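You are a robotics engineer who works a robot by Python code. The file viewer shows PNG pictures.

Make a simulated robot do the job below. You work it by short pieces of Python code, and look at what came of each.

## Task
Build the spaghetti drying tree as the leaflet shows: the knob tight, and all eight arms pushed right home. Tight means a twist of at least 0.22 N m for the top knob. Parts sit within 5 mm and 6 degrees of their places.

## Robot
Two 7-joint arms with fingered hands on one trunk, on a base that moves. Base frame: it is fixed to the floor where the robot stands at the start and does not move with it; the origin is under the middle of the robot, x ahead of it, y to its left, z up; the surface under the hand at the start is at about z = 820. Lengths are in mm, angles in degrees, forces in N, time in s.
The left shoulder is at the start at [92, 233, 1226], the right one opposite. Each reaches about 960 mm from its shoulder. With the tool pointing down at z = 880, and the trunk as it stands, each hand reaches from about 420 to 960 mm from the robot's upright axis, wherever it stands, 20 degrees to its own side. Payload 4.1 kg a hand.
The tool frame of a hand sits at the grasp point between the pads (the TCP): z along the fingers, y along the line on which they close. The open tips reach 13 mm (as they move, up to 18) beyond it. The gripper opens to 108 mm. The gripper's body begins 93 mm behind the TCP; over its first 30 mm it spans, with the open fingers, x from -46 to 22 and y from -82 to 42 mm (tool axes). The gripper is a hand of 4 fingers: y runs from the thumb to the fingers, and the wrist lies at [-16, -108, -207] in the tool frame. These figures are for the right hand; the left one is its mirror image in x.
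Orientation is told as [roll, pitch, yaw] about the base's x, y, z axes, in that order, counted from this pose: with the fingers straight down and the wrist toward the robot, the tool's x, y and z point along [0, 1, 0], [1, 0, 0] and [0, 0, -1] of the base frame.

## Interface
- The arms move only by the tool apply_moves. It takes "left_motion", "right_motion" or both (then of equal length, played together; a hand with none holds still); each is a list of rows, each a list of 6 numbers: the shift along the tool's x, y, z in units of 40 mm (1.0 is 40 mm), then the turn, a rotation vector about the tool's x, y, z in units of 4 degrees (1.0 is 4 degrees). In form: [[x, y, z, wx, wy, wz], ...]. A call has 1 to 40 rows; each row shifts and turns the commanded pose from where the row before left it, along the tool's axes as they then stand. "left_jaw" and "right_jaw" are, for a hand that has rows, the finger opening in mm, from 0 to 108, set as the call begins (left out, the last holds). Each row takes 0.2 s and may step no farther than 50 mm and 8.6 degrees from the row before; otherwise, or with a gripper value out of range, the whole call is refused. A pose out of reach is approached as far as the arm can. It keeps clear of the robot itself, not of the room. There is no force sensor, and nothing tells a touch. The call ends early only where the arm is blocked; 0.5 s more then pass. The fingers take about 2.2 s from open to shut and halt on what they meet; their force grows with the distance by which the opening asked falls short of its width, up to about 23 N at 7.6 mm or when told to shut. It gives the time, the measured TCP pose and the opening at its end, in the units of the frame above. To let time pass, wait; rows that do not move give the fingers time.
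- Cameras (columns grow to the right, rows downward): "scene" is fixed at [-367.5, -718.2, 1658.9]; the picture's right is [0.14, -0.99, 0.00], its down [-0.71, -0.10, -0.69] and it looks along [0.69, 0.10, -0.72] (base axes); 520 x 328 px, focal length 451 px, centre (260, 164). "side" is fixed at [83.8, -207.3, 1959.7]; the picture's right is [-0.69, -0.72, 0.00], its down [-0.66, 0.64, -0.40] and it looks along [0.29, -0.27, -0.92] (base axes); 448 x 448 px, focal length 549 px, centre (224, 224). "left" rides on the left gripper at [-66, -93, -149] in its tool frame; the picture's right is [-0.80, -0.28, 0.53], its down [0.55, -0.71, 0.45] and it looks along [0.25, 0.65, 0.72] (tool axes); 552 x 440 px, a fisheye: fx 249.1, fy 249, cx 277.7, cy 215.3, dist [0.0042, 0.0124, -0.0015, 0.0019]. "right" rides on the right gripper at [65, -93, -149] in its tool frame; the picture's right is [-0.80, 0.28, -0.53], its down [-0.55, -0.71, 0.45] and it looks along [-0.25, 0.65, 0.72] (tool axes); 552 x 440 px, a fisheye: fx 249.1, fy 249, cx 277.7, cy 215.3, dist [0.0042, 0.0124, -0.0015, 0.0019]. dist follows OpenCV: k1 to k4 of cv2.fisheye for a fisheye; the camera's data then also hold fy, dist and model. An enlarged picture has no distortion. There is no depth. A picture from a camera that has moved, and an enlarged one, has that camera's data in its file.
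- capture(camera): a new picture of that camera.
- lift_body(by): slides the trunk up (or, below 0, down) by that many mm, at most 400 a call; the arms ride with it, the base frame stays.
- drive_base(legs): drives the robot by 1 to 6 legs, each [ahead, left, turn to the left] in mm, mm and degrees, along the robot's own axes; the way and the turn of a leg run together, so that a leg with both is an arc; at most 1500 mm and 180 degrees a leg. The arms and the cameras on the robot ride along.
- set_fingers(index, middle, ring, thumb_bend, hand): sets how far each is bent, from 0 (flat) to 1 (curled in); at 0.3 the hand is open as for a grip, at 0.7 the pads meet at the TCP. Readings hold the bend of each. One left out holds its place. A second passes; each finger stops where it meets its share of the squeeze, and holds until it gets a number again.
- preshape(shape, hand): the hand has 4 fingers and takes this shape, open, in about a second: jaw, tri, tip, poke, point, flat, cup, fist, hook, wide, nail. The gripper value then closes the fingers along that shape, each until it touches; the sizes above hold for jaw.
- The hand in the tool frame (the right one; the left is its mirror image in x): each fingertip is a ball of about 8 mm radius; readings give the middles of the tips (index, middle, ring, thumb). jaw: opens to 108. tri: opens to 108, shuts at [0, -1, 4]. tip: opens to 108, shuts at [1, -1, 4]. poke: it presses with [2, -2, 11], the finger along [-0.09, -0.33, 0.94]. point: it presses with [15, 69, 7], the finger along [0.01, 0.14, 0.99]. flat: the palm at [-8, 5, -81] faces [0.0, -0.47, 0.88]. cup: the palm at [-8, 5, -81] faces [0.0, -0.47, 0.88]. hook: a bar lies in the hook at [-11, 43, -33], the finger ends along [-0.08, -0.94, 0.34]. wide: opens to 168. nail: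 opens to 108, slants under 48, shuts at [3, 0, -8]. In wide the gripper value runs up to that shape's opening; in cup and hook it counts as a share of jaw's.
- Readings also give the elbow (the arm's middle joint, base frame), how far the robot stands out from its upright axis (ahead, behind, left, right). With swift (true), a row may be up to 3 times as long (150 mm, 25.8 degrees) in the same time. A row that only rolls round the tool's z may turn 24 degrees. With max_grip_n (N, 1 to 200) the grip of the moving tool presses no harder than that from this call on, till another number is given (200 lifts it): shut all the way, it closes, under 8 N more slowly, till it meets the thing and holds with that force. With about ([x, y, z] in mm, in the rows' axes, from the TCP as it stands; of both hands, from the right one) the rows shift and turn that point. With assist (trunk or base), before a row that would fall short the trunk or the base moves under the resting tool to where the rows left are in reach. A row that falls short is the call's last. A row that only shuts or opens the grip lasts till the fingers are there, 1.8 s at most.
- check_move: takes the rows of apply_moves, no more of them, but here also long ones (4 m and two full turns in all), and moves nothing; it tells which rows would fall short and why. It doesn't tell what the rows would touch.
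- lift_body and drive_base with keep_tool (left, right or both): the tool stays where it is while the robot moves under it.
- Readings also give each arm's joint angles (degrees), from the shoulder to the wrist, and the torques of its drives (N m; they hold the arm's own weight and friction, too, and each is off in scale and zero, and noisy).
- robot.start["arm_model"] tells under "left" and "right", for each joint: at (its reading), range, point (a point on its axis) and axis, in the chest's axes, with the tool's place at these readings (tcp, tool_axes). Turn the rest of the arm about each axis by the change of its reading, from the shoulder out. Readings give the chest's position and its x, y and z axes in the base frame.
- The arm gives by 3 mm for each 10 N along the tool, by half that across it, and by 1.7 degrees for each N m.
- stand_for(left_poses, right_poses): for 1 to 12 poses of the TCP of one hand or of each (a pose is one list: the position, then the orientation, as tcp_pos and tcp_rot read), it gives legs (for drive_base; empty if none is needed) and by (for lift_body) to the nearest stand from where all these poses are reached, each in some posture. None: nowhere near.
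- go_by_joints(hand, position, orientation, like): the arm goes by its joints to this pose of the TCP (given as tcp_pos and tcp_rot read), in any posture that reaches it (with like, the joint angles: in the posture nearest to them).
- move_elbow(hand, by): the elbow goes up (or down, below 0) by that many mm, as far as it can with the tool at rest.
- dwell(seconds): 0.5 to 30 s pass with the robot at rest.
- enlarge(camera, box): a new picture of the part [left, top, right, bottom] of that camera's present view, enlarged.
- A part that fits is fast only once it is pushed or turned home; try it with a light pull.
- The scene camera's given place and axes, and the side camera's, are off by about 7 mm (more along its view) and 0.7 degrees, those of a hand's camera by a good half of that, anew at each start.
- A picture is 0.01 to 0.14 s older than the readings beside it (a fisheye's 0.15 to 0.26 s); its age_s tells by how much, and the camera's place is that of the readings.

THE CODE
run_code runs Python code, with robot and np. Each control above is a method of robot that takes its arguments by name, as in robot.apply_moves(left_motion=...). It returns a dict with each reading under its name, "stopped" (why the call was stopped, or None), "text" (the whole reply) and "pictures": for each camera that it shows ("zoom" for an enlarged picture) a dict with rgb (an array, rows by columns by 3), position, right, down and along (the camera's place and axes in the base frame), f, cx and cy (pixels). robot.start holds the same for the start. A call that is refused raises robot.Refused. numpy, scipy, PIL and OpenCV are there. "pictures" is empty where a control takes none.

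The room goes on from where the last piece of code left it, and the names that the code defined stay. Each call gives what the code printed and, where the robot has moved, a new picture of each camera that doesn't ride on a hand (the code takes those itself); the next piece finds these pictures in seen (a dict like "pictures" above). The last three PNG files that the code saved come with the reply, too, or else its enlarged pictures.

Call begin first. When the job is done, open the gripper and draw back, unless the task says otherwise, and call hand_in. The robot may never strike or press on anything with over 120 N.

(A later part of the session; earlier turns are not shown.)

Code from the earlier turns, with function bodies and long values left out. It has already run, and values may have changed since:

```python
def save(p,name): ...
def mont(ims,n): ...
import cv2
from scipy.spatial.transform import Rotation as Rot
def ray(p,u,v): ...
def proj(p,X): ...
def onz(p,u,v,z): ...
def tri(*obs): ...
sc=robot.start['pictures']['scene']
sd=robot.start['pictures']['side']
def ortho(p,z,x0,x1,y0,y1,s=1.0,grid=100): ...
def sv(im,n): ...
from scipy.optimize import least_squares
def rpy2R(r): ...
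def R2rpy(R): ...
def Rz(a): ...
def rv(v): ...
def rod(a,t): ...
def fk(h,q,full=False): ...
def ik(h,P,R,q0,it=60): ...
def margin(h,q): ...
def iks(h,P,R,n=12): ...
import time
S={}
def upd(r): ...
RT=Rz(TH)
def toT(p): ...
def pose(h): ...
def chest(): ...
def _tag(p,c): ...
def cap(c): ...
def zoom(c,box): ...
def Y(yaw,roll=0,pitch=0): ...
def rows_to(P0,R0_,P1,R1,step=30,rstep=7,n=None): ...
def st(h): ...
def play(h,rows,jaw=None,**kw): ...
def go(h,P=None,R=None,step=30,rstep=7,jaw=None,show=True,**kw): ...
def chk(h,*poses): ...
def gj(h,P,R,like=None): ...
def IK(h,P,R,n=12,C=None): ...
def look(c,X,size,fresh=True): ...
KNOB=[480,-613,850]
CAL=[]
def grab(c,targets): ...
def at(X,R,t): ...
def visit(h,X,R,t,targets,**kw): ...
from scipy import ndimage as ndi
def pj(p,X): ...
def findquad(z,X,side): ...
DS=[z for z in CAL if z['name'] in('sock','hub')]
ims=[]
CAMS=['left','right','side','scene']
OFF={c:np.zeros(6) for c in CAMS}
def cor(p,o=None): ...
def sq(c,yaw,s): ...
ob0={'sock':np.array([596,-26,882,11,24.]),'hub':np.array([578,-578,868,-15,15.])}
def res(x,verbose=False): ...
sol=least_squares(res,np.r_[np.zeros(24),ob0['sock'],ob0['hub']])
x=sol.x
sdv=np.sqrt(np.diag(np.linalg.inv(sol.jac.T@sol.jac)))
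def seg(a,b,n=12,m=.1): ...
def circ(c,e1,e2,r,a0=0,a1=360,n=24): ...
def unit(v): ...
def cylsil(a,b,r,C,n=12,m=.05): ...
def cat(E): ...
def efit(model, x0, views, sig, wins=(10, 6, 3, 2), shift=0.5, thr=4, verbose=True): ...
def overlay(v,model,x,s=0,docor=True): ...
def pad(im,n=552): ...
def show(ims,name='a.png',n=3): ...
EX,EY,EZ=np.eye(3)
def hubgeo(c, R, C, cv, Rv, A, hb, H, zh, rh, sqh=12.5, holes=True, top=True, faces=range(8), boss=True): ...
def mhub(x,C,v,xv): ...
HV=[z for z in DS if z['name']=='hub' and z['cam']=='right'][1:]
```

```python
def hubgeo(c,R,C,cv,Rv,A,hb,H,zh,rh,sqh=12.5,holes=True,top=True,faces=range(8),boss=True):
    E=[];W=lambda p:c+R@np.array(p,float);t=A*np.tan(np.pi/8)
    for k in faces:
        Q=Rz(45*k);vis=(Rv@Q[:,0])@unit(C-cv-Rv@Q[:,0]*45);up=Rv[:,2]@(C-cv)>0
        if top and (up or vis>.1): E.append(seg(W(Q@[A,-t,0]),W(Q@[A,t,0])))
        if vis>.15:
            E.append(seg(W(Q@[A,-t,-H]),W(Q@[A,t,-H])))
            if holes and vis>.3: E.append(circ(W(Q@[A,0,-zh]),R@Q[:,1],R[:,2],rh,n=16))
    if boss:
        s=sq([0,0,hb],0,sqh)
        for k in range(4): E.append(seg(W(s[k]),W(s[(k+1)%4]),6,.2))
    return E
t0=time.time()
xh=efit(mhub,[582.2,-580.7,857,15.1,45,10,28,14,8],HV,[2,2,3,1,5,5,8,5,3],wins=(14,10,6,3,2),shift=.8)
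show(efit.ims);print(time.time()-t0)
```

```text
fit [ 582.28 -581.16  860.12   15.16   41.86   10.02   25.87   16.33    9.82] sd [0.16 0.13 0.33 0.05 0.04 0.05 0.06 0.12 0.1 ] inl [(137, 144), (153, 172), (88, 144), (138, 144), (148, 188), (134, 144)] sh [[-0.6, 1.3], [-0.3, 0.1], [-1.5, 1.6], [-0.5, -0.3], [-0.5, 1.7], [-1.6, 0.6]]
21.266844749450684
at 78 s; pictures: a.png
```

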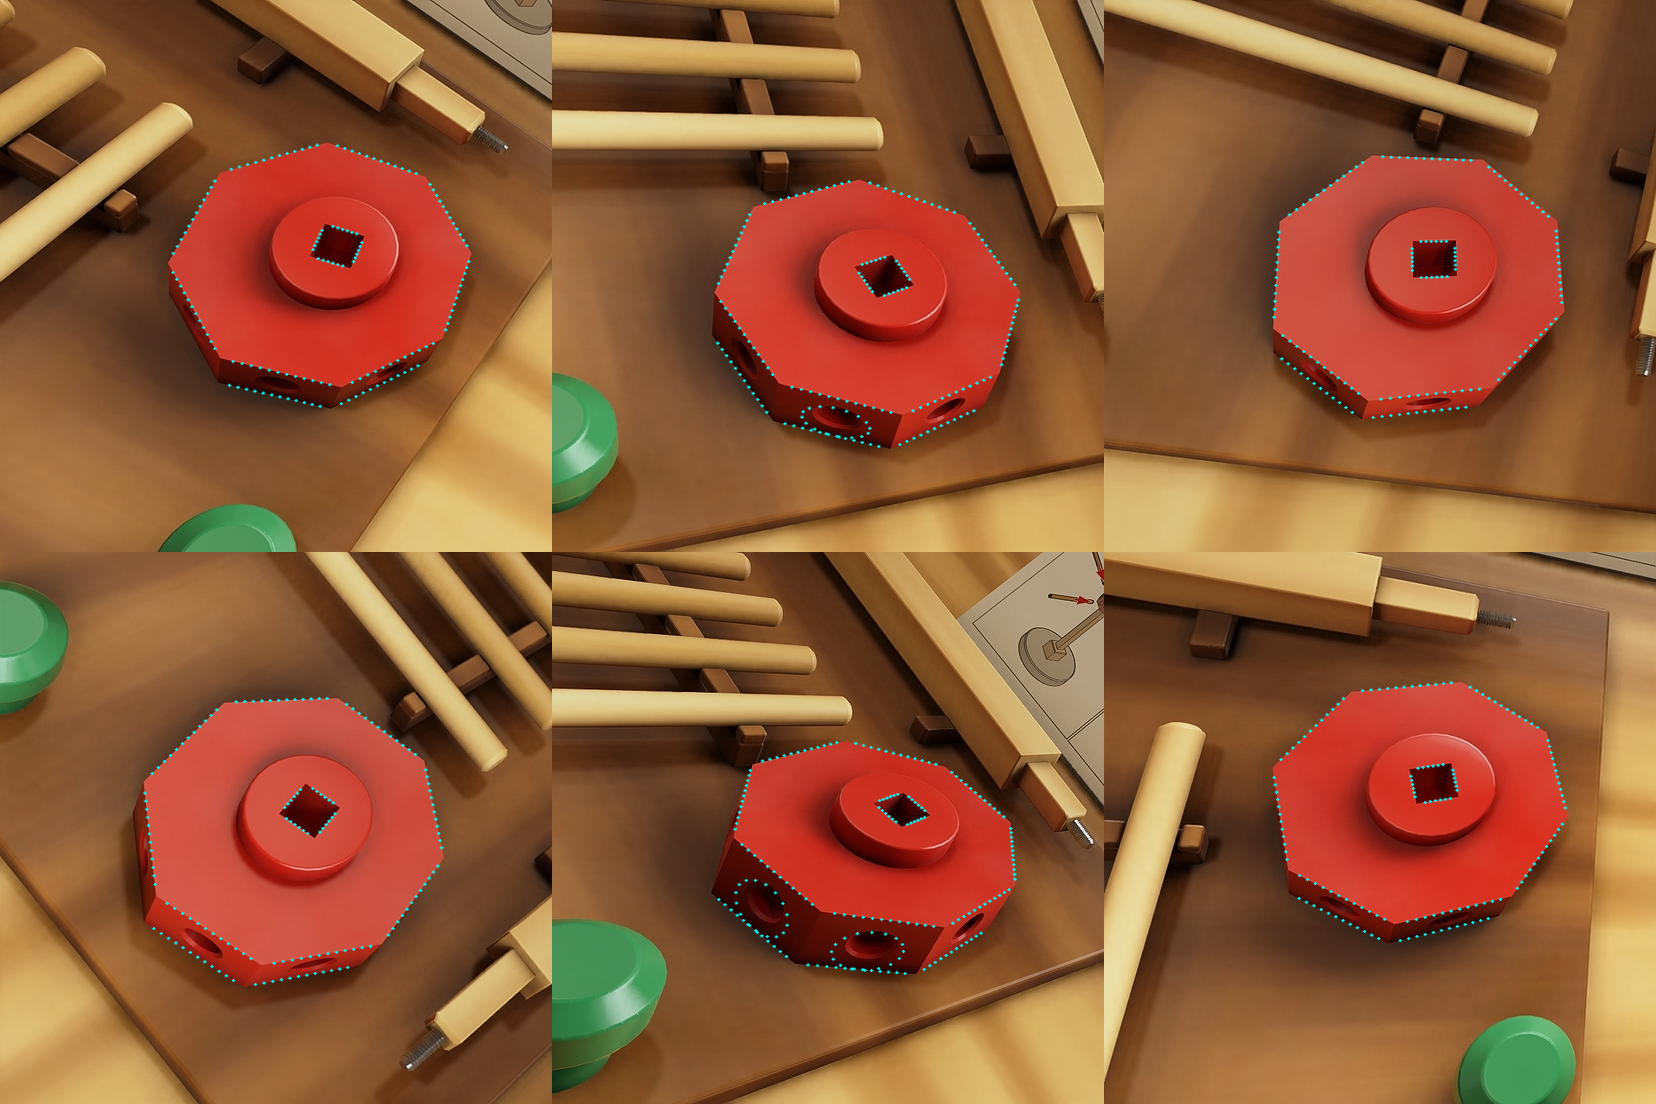

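```python
def efit(model,x0,views,sig,wins=(10,6,3,2),shift=0.5,thr=4,verbose=True):
    x0=np.array(x0,float);x=x0.copy();sig=np.array(sig,float);V=[cor(v) for v in views];nv=len(V);sh=np.zeros((nv,2));N=len(x0)
    G=[cv2.GaussianBlur(v['rgb'].astype(np.float32),(0,0),.8) for v in V]
    for w in wins:
        D=[];xv=x.copy()
        for i,v in enumerate(V):
            P,T=cat(model(x,v['position'],v,xv));pp=((P.mean(0)-v['position'])@v['along'])/v['f']
            u0=pj(v,P);t=pj(v,P+T*.1)-u0;u=u0+sh[i]/pp;t/=np.linalg.norm(t,axis=1)[:,None]+1e-12;n=np.stack([-t[:,1],t[:,0]],1)
            o=np.arange(-w-2,w+2.01,.5);prof=0
            for k in(-1.5,0,1.5):
                Q=u[:,None]+o[None,:,None]*n[:,None]+k*t[:,None]
                prof=prof+cv2.remap(G[i],Q[...,0].astype(np.float32),Q[...,1].astype(np.float32),cv2.INTER_CUBIC)/3
            g=np.linalg.norm(np.gradient(prof,.5,axis=1),axis=2);gw=g*np.exp(-.5*(o/(w*1.2))**2);gw[:,:3]=0;gw[:,-3:]=0;k=gw.argmax(1);ii=np.arange(len(k))
            k=np.clip(k,1,len(o)-2)
            for _ in range(2): k=np.clip(k+(g[ii,k+1]>g[ii,k])*1-(g[ii,k-1]>g[ii,k])*1,1,len(o)-2)
            a,b,c=g[ii,k-1],g[ii,k],g[ii,k+1];dd=np.clip(.5*(a-c)/(a-2*b+c-1e-9),-1,1)
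            H,W=G[i].shape[:2];ok=(b>thr)&(b>=a)&(b>=c)&(u[:,0]>w+3)&(u[:,0]<W-w-4)&(u[:,1]>w+3)&(u[:,1]<H-w-4)
            J=np.zeros((len(u),N+2*nv))
            for j in range(N):
                if sig[j]<1e-3: continue
                y=x.copy();y[j]+=.02;J[:,j]=((pj(v,cat(model(y,v['position'],v,xv))[0])-u0)*n).sum(1)/.02
            J[:,N+2*i:N+2*i+2]=n/pp
            D.append((J[ok],(o[k]+dd*.5)[ok],len(u),pp))
        J=np.vstack([d[0] for d in D]);e=np.concatenate([d[1] for d in D]);pw=1/np.r_[sig,np.full(2*nv,shift)]**2;pr=np.r_[x0-x,-sh.ravel()];dx=np.zeros(N+2*nv)
        for s in np.geomspace(w,max(.6,w/6),10):
            r=e-J@dx;wt=1/(1+(r/s)**2)**2/max(s,1)**2
            Hh=J.T@(J*wt[:,None])+np.diag(pw);dx=np.linalg.solve(Hh,J.T@(wt*e)+pw*pr)
        x=x+dx[:N];sh=sh+dx[N:].reshape(nv,2)
    efit.sd=np.sqrt(np.diag(np.linalg.inv(Hh)))[:N]
    efit.q=[(int((np.abs(d[1]-d[0]@dx)<1).sum()),d[2]) for d in D];efit.sh=sh
    if verbose: print('fit',x.round(2),'sd',efit.sd.round(2),'inl',efit.q,'sh',sh.round(1).tolist())
    efit.ims=[overlay(v,model,x,sh[i]/D[i][3],False) for i,v in enumerate(V)]
    return x
def mhub(x,C,v,xv): return hubgeo(x[:3],Rz(x[3]),C,xv[:3],Rz(xv[3]),*x[4:10])
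t0=time.time()
xh=efit(mhub,[582.2,-580.7,858,15.1,42,10,26,13,7,12.5],HV,[2,2,3,1,5,5,8,1,1,1],wins=(8,4,3,2),shift=.8)
print(time.time()-t0)
def rect(v,O,e1,e2,w,h,s,docor=True,sh=(0,0)):
    if docor: v=cor(v)
    a,b=np.meshgrid((np.arange(int(w*s))+.5)/s-w/2,h/2-(np.arange(int(h*s))+.5)/s)
    P=np.array(O)+a.reshape(-1,1)*np.array(e1)+b.reshape(-1,1)*np.array(e2);uv=(pj(v,P)+sh).astype(np.float32).reshape(a.shape+(2,))
    return cv2.remap(v['rgb'],uv[...,0],uv[...,1],cv2.INTER_CUBIC)
v=HV[4];Q=Rz(15.1+225);pp=((xh[:3]-v['position'])@v['along'])/v['f']
im=rect(v,xh[:3]+Q@[xh[4],0,-xh[6]/2],Q[:,1],EZ,40,40,13.8,sh=efit.sh[4]/pp)
show([efit.ims[4],np.clip(im*2.,0,255).astype(np.uint8)])
```

```text
fit [ 582.2  -581.12  859.64   15.16   41.88   10.02   25.91   12.91    7.13   12.47] sd [0.24 0.2  0.5  0.07 0.06 0.09 0.11 0.12 0.07 0.06] inl [(142, 144), (172, 172), (96, 144), (144, 144), (185, 188), (144, 144)] sh [[-0.5, 1.1], [-0.1, -0.1], [-1.4, 1.5], [-0.4, -0.3], [-0.3, 1.3], [-1.5, 0.4]]
0.7995376586914062
at 78 s; pictures: a.png
```

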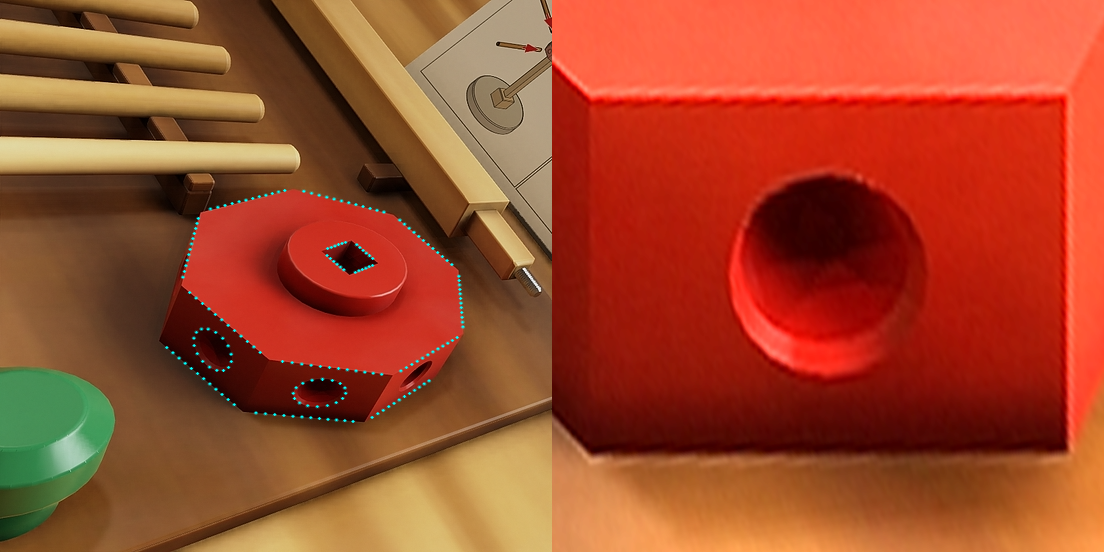

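```python
POST=[680,-450,850]
pv=[look('left',[675,-340,850],150),look('left',[675,-570,850],150),look('side',[675,-570,850],120),look('scene',[675,-570,850],120),look('scene',[675,-340,850],120),look('left',KNOB,80)]
pv=[p for p in pv];show(pv)
sv(ortho(cor(CAL[2]),850,400,760,-520,-200,2.5,20),'b.png');sv(ortho(cor(CAL[3]),850,400,760,-680,-360,2.5,20),'c.png')
```

```text
at 78 s; pictures: a.png, b.png, c.png
```

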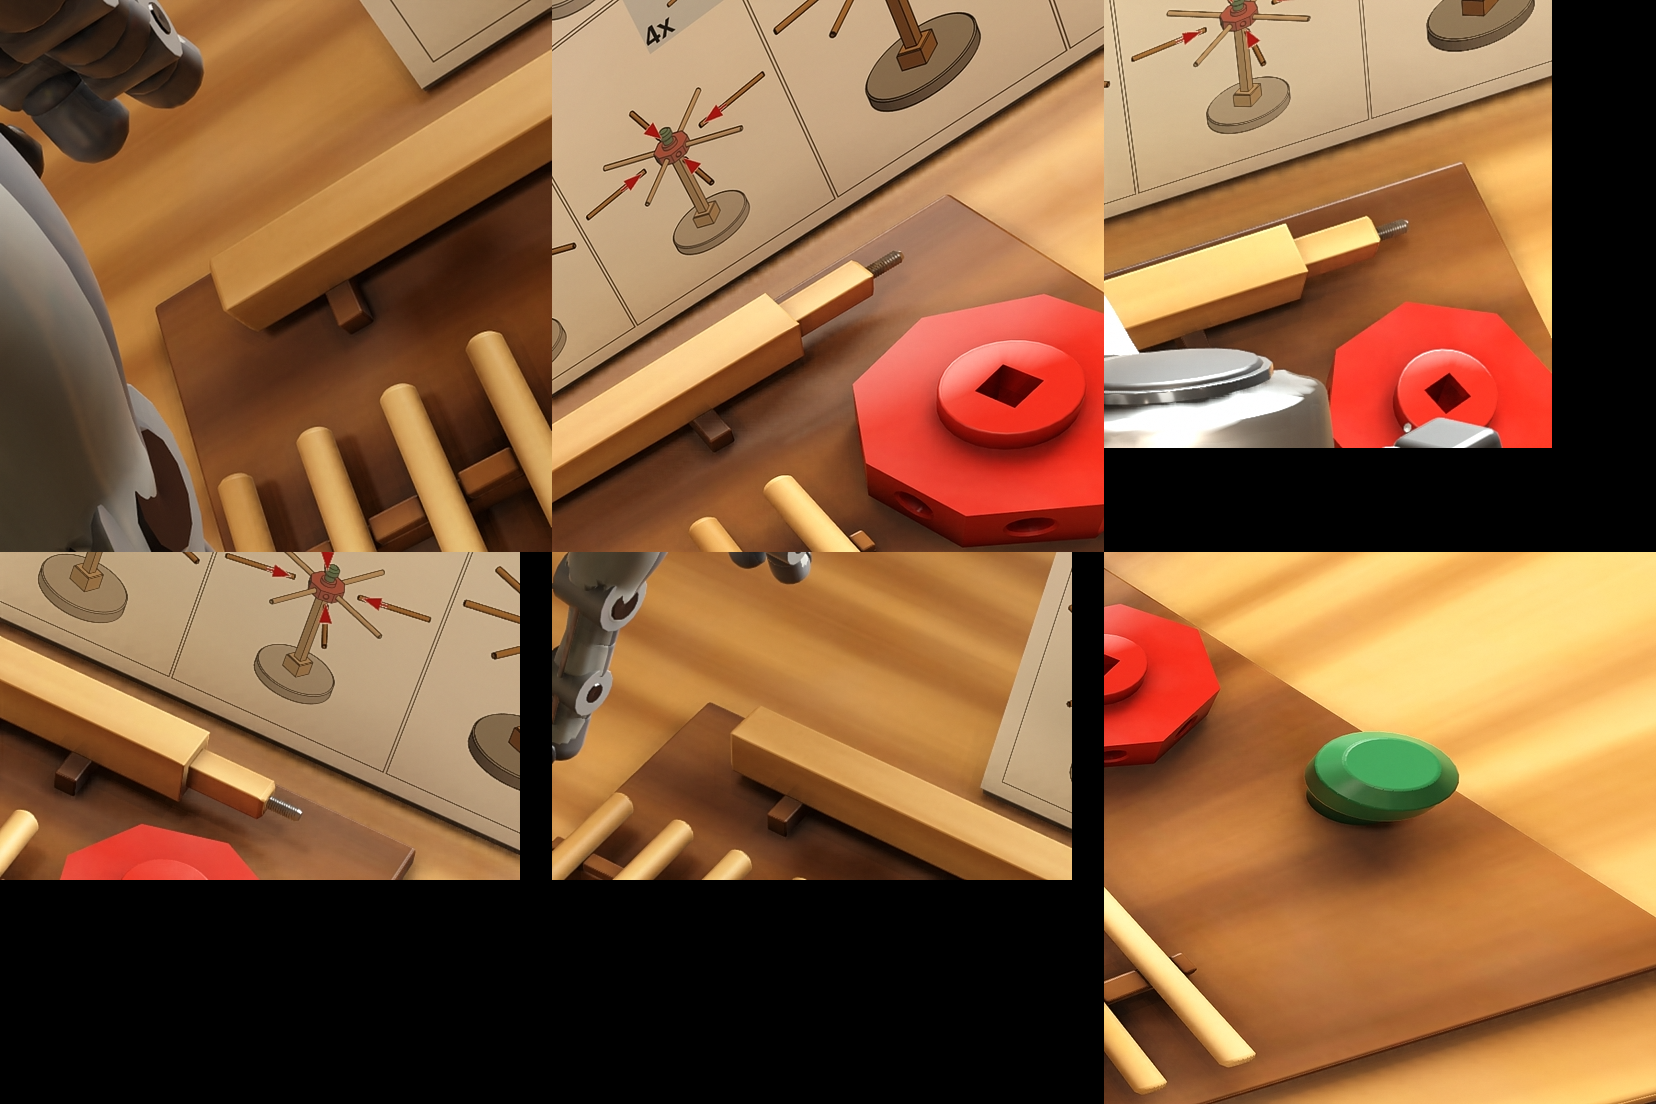

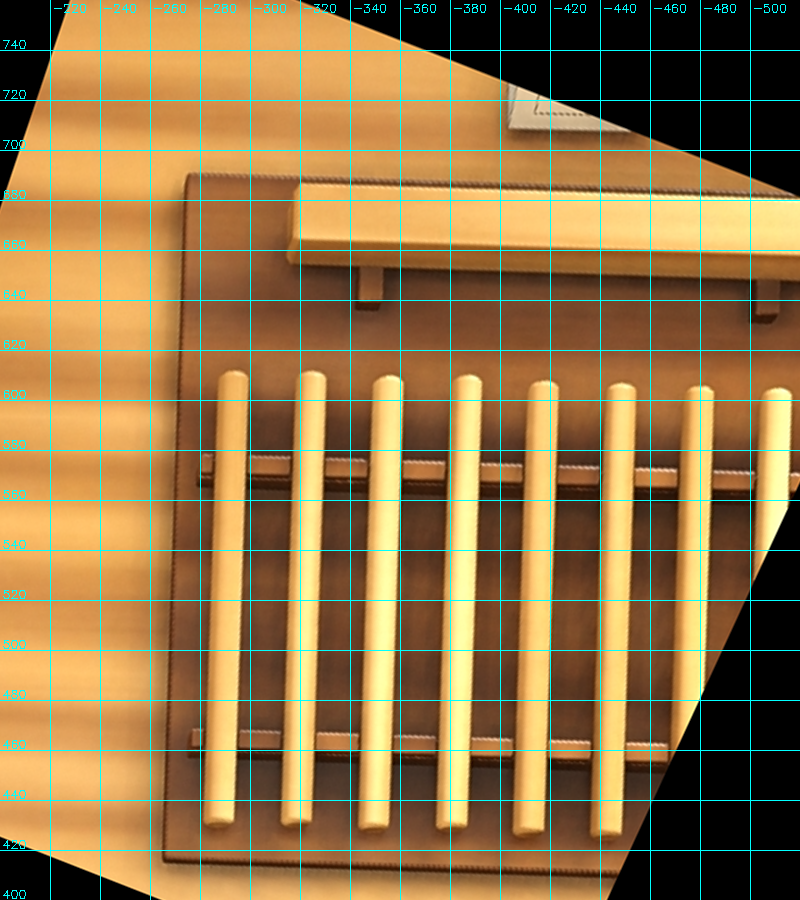

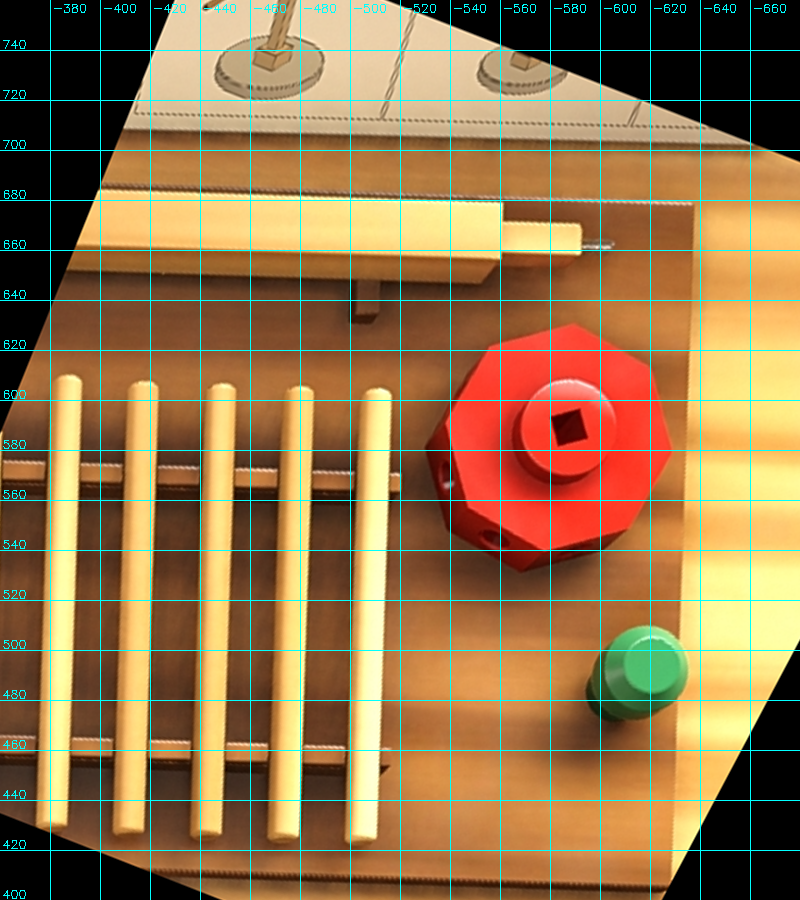

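```python
def T3(*o): 
    X,e=tri(*[(cor(p),u,v) for p,u,v in o]);return X.round(1),e.round(1)
print('sh far',T3((pv[1],215,294),(pv[2],184,224),(pv[3],208,178)))
print('sh near',T3((pv[1],248,324),(pv[2],203,268),(pv[3],187,213)))
print('stud tip',T3((pv[1],350,255),(pv[2],303,225),(pv[3],301,261)))
print('tray corner',T3((pv[1],397,195),(pv[2],358,163),(pv[3],412,296)))
print('tray corner',T3((pv[0],157,306),(pv[4],157,151)))
print('leaf corner',T3((pv[0],424,90),(pv[4],429,240)))
sdT=_tag(sd,'side');scT=_tag(sc,'scene')
print('leaf top left',T3((sdT,210,51),(scT,316,39.5)),'top right',T3((sdT,395,0),(scT,473,97.5)))
def boxE(c,R,h,C,cv,Rv,n=12,axes=(0,1,2),sil=False):
    E=[]
    for a in axes:
        b,d=(a+1)%3,(a+2)%3
        for sb in(-1,1):
            for sd_ in(-1,1):
                v1=sb*(Rv[:,b]@(C-cv))-h[b];v2=sd_*(Rv[:,d]@(C-cv))-h[d]
                if (v1>0 or v2>0) and not(sil and v1>0 and v2>0):
                    p=sb*h[b]*R[:,b]+sd_*h[d]*R[:,d];E.append(seg(c+p-h[a]*R[:,a],c+p+h[a]*R[:,a],n if a==2 else 6,.03 if a==2 else .2))
    return E
def postgeo(o,R,C,ov,Rv,w,Lp,tw,Lt,Ls,n=60):
    # o: centre of the foot; R[:,2] toward the stud
    z=R[:,2];zv=Rv[:,2]
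    E=boxE(o+z*Lp/2,R,[w/2,w/2,Lp/2],C,ov+zv*120,Rv,n,axes=(2,))
    E+=boxE(o+z*(Lp+Lt/2),R,[tw/2,tw/2,Lt/2],C,ov+zv*256,Rv,10,axes=(2,))
    for zz,ww,zzv in((0,w,0),(Lp,w,240),(Lp+Lt,tw,272)):
        for k in range(4):
            Q=Rz(90*k)
            if (Rv@Q[:,0])@unit(C-ov-zv*zzv)>.15: E.append(seg(o+R@Q@[ww/2,-ww/2,zz],o+R@Q@[ww/2,ww/2,zz],6,.2))
    return E
RP0=np.array([[1,0,0],[0,0,1],[0,-1,0.]]).T
def mpost(x,C,v,xv): return postgeo(x[:3],Rz(x[3])@RP0,C,xv[:3],Rz(xv[3])@RP0,*x[4:8],14)
xp=efit(mpost,[666,-316,854,-1.7,22,240,12,32],pv[:5]+[HV[5]],[3,3,3,1,1,4,1,3],wins=(12,8,4,3,2),shift=.8)
show(efit.ims)
```

```text
sh far (array([ 671.4, -555.3,  865.3]), array([1. , 0.7, 0.7]))
sh near (array([ 652.5, -555.5,  861.8]), array([0.8, 0.4, 0.5]))
stud tip (array([ 660.3, -603.2,  852.9]), array([0.9, 0.5, 1.2]))
tray corner (array([ 687.7, -644.5,  830.7]), array([0.5, 0.4, 0.4]))
tray corner (array([ 705. , -273.2,  825.7]), array([0.2, 0.2]))
leaf corner (array([ 726.1, -406.3,  819.7]), array([0.1, 0.1]))
leaf top left (array([ 872.4, -413.8, 1088.1]), array([1.5, 1.5])) top right (array([ 833.3, -806.7, 1103.4]), array([9.4, 9.4]))
fit [ 670.64 -315.57  851.8    -1.93   22.08  239.68   11.97   33.44] sd [0.64 0.72 0.86 0.04 0.05 0.86 0.08 0.14] inl [(102, 246), (129, 246), (101, 246), (104, 246), (115, 246), (87, 246)] sh [[-0.9, 0.6], [-0.5, 0.5], [0.9, 0.2], [0.4, 0.1], [1.0, 0.3], [-0.3, 0.3]]
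at 78 s; pictures: a.png
```

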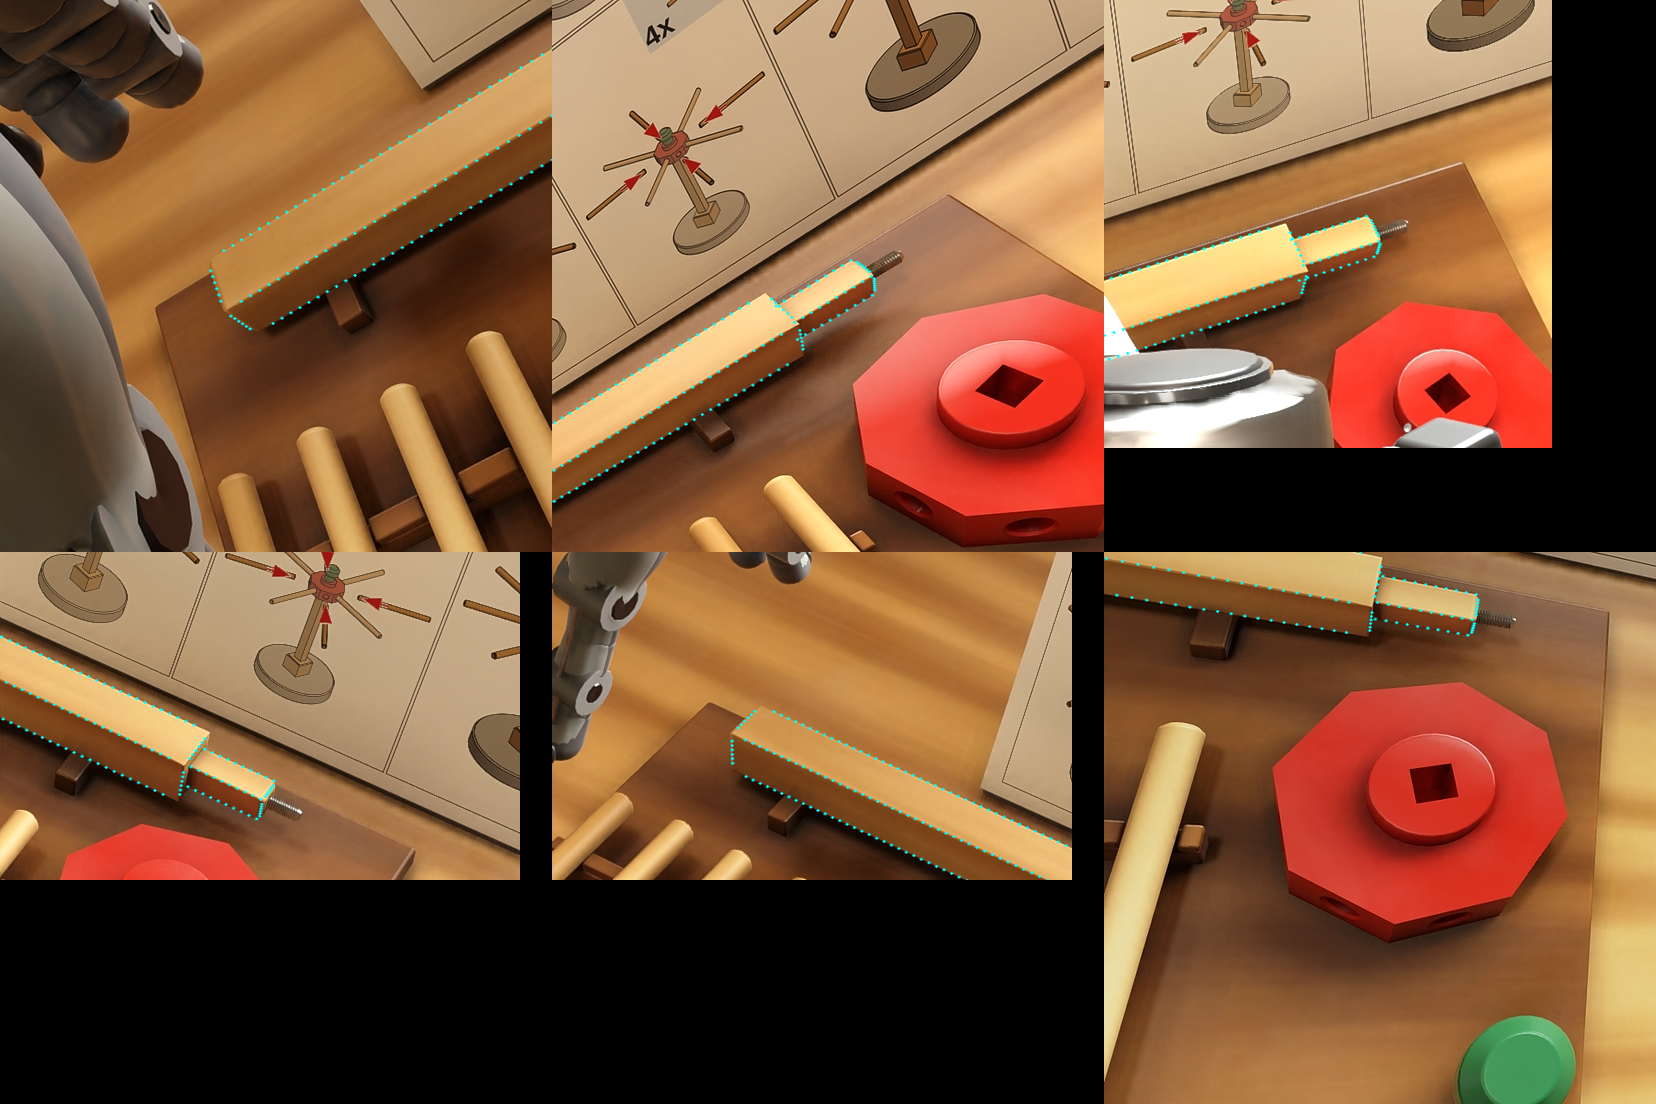

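```python
pd=Rz(xp[3])@np.array([0,-1,0.]);PG=xp[:3]+pd*135;PG[2]=854;RG=Y(xp[3]);print(PG)
RV=Y(-0.4,-90,0);print(RV)
print(chk('left',(PG+[0,0,100],RG),(PG,RG)))
for q,e in IK('left',PG,RG): print(q.round(),e.round())
print('vert')
for q,e in IK('left',[594,-30,990],RV): print(q.round(),e.round())
print(chest())
```

```text
[ 666.1  -450.49  854.  ]
[[ 0.    1.   -0.01]
 [ 0.   -0.01 -1.  ]
 [-1.    0.   -0.  ]]
every row is in reach
left fingertips at the last pose, as now bent (base frame): [[494.0, -705.0, 850.0], [503.0, -688.0, 849.0], [510.0, -672.0, 853.0], [390.0, -640.0, 851.0]]
[ 59.   8. -80.  75.  22. -73.  88.] [ 422. -123. 1107.]
[  84.    8. -100.   60. -127.   54.  -91.] [ 472. -169. 1249.]
[ 58.   8. -79.  75.  20. -73.  86.] [ 418. -124. 1101.]
[  78.    9.  -91.   61. -135.   59.  -96.] [ 468. -152. 1220.]
[ 48.   2. -63.  72.   8. -76.  73.] [ 375. -146. 1051.]
[ 46.   0. -60.  71.   6. -77.  70.] [ 366. -153. 1043.]
[ 43.  -4. -53.  70.  -0. -77.  64.] [ 344. -171. 1027.]
[  93.    5. -128.   80.   48.  -46.  127.] [ 472. -195. 1294.]
[ 33. -19. -28.  64. -22. -72.  44.] [ 280. -249. 1011.]
[  32.  -19.   -8.   74.  157.   72. -159.] [ 282. -239. 1007.]
[ 33. -21. -25.  64. -25. -71.  42.] [ 274. -259. 1013.]
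vert
[  9.  50. -28.  78. -16.  46. 150.] [ 161.  192. 1054.]
[  64.   69. -125.   94.   71.   66.   92.] [ 325.  215. 1274.]
[  24.   -0.   54.   94.   76. -103.   19.] [257. -78. 960.]
[  74.   63. -142.   94.   80.   75.   90.] [ 365.  184. 1295.]
[  31.   -4.   65.   94.   68. -112.   16.] [ 292. -105.  979.]
[  31.   -4.   65.   94.   68. -112.   16.] [ 293. -106.  979.]
(array([  13.39, -330.75, 1302.5 ]), array([[ 1., -0.,  0.],
       [ 0.,  1., -0.],
       [-0.,  0.,  1.]]))
at 78 s; pictures: scene, side
```

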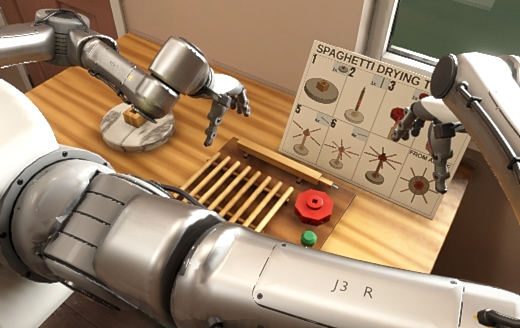

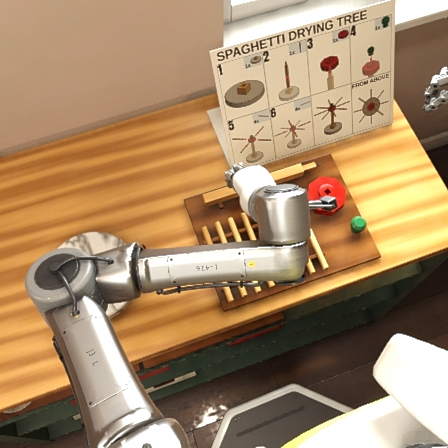

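```python
go('left',PG+[0,0,110],RG,jaw=52)
go('left',PG+[0,0,35],RG,step=15)
go('left',PG+[0,0,35],RG,step=15)
print(S['left_fingertips'])
show([look('left',PG+[0,0,20],130),look('scene',PG+[0,0,30],200),look('right',PG+[0,0,30],160)])
```

```text
left P [ 666.3 -450.9  963.5] rpy [-0.1  0.4 -1.8] w 49.5 q [ 69.  14. -78.  89.  32. -83.  89.] elb [ 453. -102. 1175.]
left P [ 665.7 -450.2  888. ] rpy [ 0.2 -0.1 -2.3] w 52.2 q [ 64.  12. -82.  82.  26. -76.  90.] elb [ 438. -109. 1140.]
left P [ 666.8 -451.4  890. ] rpy [-0.1 -0.3 -1.8] w 52.2 q [ 64.  12. -82.  82.  26. -76.  91.] elb [ 438. -109. 1140.]
[[-9.5, 34.0, 4.5], [10.3, 33.6, 4.2], [27.2, 34.7, 0.6], [2.7, -33.8, 2.4]]
at 81 s; pictures: scene, side, a.png
```

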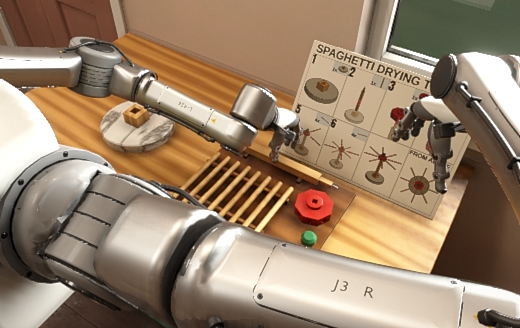

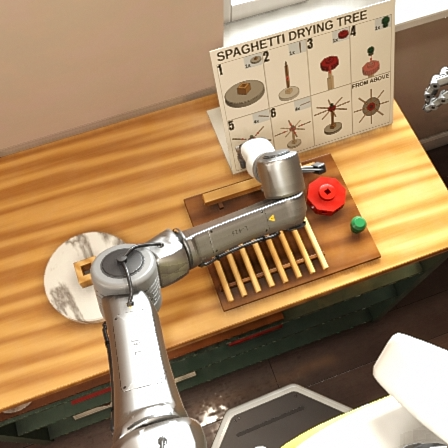

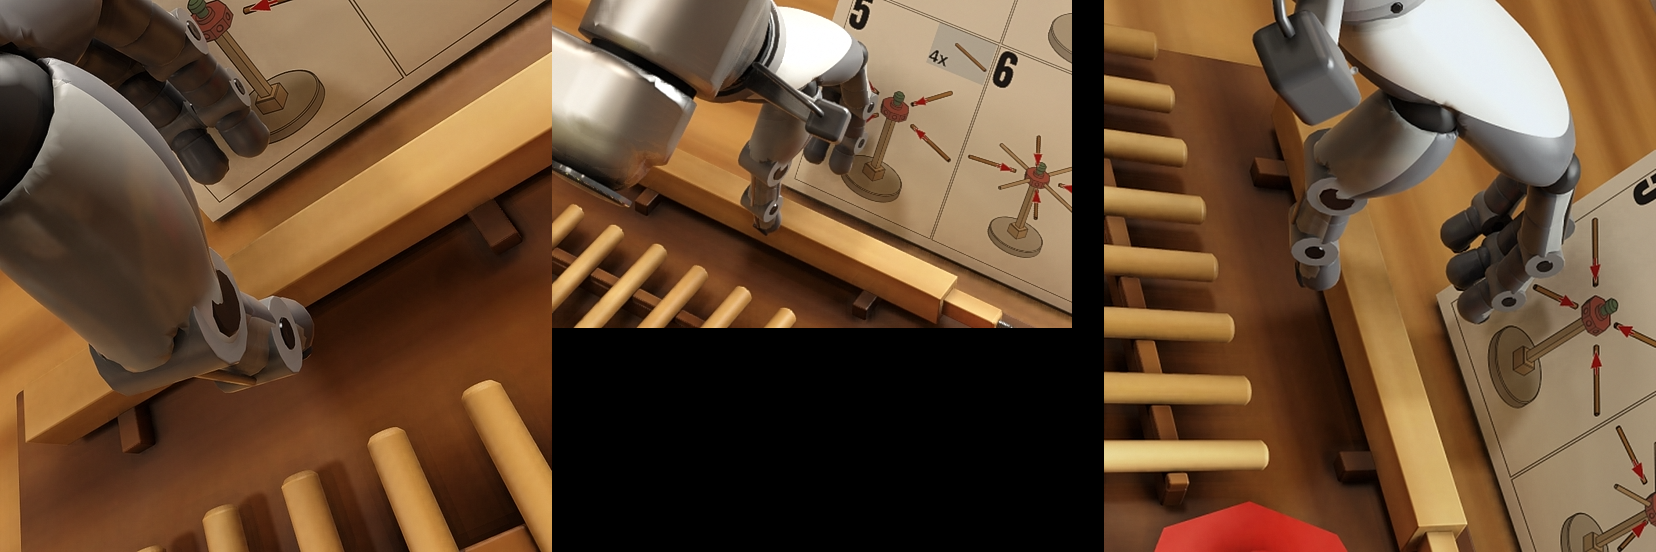

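```python
CMD={}
def sync(h): CMD[h]=pose(h)
def apply_rows(h,rows):
    P,R=CMD[h]
    for r in rows: P=P+R@np.array(r[:3])*40;R=R@rv(np.array(r[3:])*4)
    CMD[h]=(P,R)
def err(h):
    P,R=pose(h);Pc,Rc=CMD[h];return np.r_[P-Pc,Rot.from_matrix(R@Rc.T).as_rotvec(degrees=True)]
def play(h,rows,jaw=None,**kw):
    for i in range(0,len(rows),40):
        a={h+'_motion':rows[i:i+40]}
        if jaw is not None: a[h+'_jaw']=float(jaw)
        r=upd(robot.apply_moves(**a,**kw));apply_rows(h,rows[i:i+40])
        if r.get('stopped'): print(r['text'][:300]);sync(h); break
    return r
def go(h,P=None,R=None,step=30,rstep=7,jaw=None,show=True,**kw):
    P0,R0_=CMD[h]
    P=P0 if P is None else np.array(P,float); R=R0_ if R is None else R
    r=play(h,rows_to(P0,R0_,P,R,step,rstep),jaw,**kw)
    if show: st(h)
    return r
def st(h):
    P,R=pose(h);print(h,'P',P.round(1),'rpy',R2rpy(R).round(1),'err',err(h).round(2),'w',S[h+'_grip_width'],'q',np.round(S[h+'_joint angles']),'elb',(RT.T@np.array(S[h+'_elbow'])).round())
def gj(h,P,R,like=None):
    a=dict(hand=h,position=[float(x) for x in RT@np.array(P,float)],orientation=[float(x) for x in R2rpy(RT@R)])
    if like is not None: a['like']=[float(x) for x in like]
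    r=upd(robot.go_by_joints(**a));CMD[h]=(np.array(P,float),R);st(h);return r
sync('left');sync('right')
P0=CMD['left'][0].copy();E=[]
for d in [0,0,2,0,-2,0,5,0,0,2,0]:
    go('left',P0+[0,0,d],show=False);E.append(np.r_[d,err('left'),err('right'),S['left_joint torques']])
print(np.array(E))
```

```text
[[ 0.   -0.05 -0.13  0.    0.    0.    0.   -0.04  0.09  0.    0.    0.    0.   20.03  3.41  7.9   5.04 -1.11  0.3  -0.27]
 [ 0.   -0.15 -0.17  0.    0.    0.    0.   -0.04  0.09  0.    0.    0.    0.   20.08  3.17  8.13  5.59 -1.22  0.42 -0.23]
 [ 2.    0.06  1.43 -0.8   0.    0.    0.   -0.09 -0.04  0.    0.    0.    0.   19.29  3.29  8.17  4.49 -1.33  0.32 -0.19]
 [ 0.   -1.92  0.18  0.4   0.    0.    0.   -0.09 -0.04 -0.1   0.    0.    0.   19.42  3.36  7.96  5.09 -1.28  0.42 -0.15]
 [-2.   -0.17  1.45  0.6   0.    0.    0.   -0.04  0.09  0.    0.    0.    0.   19.4   4.53  7.58  4.57 -1.35  0.45 -0.16]
 [ 0.    0.25  0.97 -1.1   0.    0.    0.   -0.04  0.09  0.    0.    0.    0.   20.23  3.44  6.78  3.59 -1.06  0.28 -0.22]
 [ 5.   -0.45  0.57 -0.9   0.    0.    0.   -0.13  0.05  0.    0.    0.    0.   21.34  4.68  8.49  4.84 -1.14  0.36 -0.3 ]
 [ 0.   -0.25  0.87 -0.7  -0.2  -0.09 -0.   -0.04  0.09  0.    0.    0.    0.   19.81  3.95  7.97  4.83 -1.19  0.37 -0.25]
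 [ 0.   -0.29  0.96 -0.8  -0.   -0.    0.1   0.    0.    0.    0.    0.    0.   19.24  4.07  6.71  4.64 -1.16  0.32 -0.11]
 [ 2.   -0.48  0.12 -0.2  -0.   -0.    0.1  -0.04  0.09  0.    0.    0.    0.   20.5   4.    8.46  4.41 -1.15  0.32 -0.27]
 [ 0.   -0.81  0.64  0.8  -0.   -0.    0.1  -0.04  0.09  0.    0.    0.    0.   19.54  3.77  7.61  5.07 -1.3   0.37 -0.14]]
at 87 s; pictures: scene, side
```

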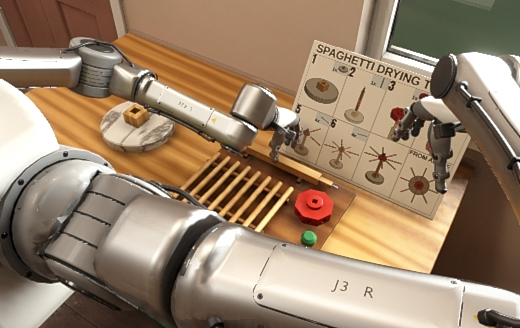

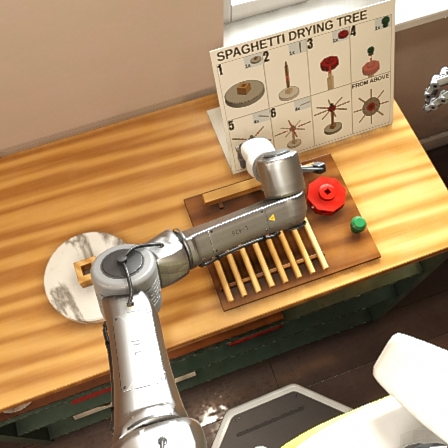

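```python
Z6=[0.]*6
def grip(h,w,**kw):
    r=play(h,[Z6]*3,jaw=w,**kw);print(h,'w',S[h+'_grip_width'],S[h+'_fingertips'],S[h+'_bend'])
P,R=CMD['left'];CMD['left']=(P+np.array(E)[2:,1:4].mean(0),R)
go('left',PG,RG,step=10)
grip('left',0)
go('left',PG+[0,0,25],step=8)
print(S['left_fingertips'])
show([look('left',PG+[0,-40,20],200),look('scene',PG+[0,0,30],200),look('right',PG+[0,0,30],160)])
```

```text
left P [ 666.1 -449.9  854.5] rpy [-0.1 -0.2 -1.9] err [-0.04  0.63  0.5  -0.11 -0.2   0.03] w 52.2 q [ 62.  10. -84.  77.  24. -72.  92.] elb [ 428. -118. 1123.]
left w 14.5 [[-9.3, 12.6, 3.9], [9.4, 12.7, 4.2], [27.1, 12.0, 0.4], [1.9, -19.9, 3.5]] [0.67, 0.67, 0.67, 0.6]
left P [ 666.  -450.6  877.9] rpy [-0.1 -0.3 -1.9] err [-0.05 -0.13 -1.1  -0.11 -0.3   0.03] w 13.8 q [ 63.  11. -82.  80.  25. -75.  91.] elb [ 435. -112. 1134.]
[[-9.3, 12.6, 3.9], [9.4, 12.7, 4.2], [27.3, 12.0, 0.3], [1.9, -19.9, 3.5]]
at 92 s; pictures: scene, side, a.png
```

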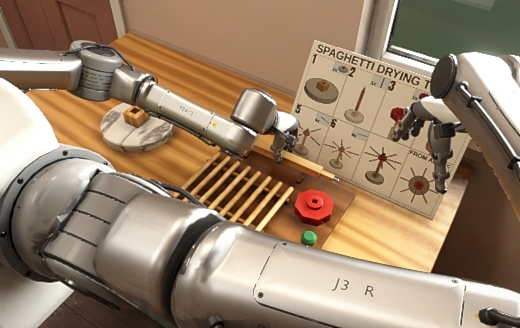

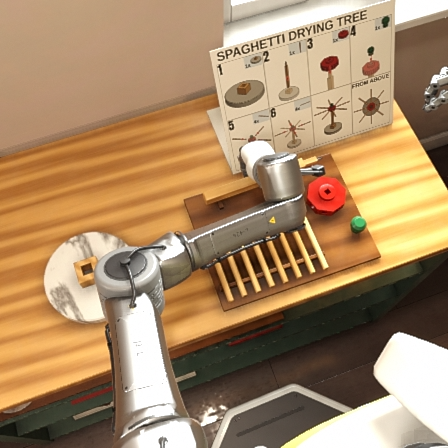

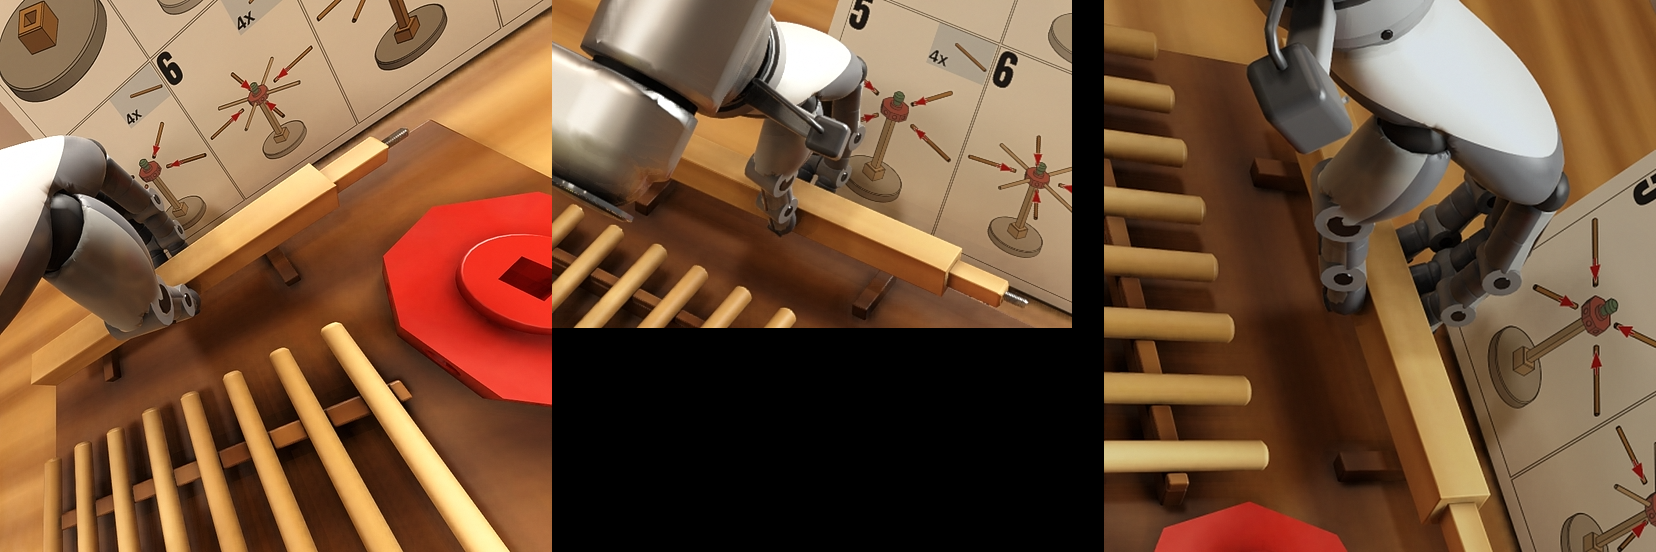

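```python
def fitpost(o,R,views,sp=4,sr=3,wins=(14,8,4,3,2),shift=.6,**k):
    m=lambda x,C,v,xv: postgeo(o+R@[0,0,135]+x[:3]-rv(x[3:6])@R@[0,0,135],rv(x[3:6])@R,C,o,R,22,240,12,33.5,14)
    x=efit(m,np.zeros(6),views,[sp]*3+[sr]*3,wins=wins,shift=shift,**k);R2=rv(x[3:6])@R
    return o+R@[0,0,135]+x[:3]-R2@[0,0,135],R2
o0=xp[:3]+[-3,0,25];Rp=Rz(xp[3])@RP0
vs=[look('left',o0+Rp@[0,0,220],110),look('left',o0+Rp@[0,0,40],90),look('right',o0+Rp@[0,0,220],110),look('scene',o0+Rp@[0,0,220],140),look('scene',o0+Rp@[0,0,40],140)]
o1,R1=fitpost(o0,Rp,vs,sr=8)
P,R=CMD['left'];print('in hand',R.T@(o1-P),R.T@R1)
show(efit.ims)
```

```text
fit [-2.05 -1.18  0.64  0.76  0.22  2.37] sd [0.26 0.28 0.3  0.12 0.16 0.09] inl [(120, 246), (59, 246), (132, 246), (124, 246), (73, 246)] sh [[0.4, 0.1], [0.7, -0.2], [-1.6, -0.1], [0.5, -0.5], [-0.1, -0.9]]
in hand [133.52 -10.59  -0.21] [[ 0.04 -0.01 -1.  ]
 [ 1.    0.    0.04]
 [ 0.   -1.    0.01]]
at 92 s; pictures: a.png
```

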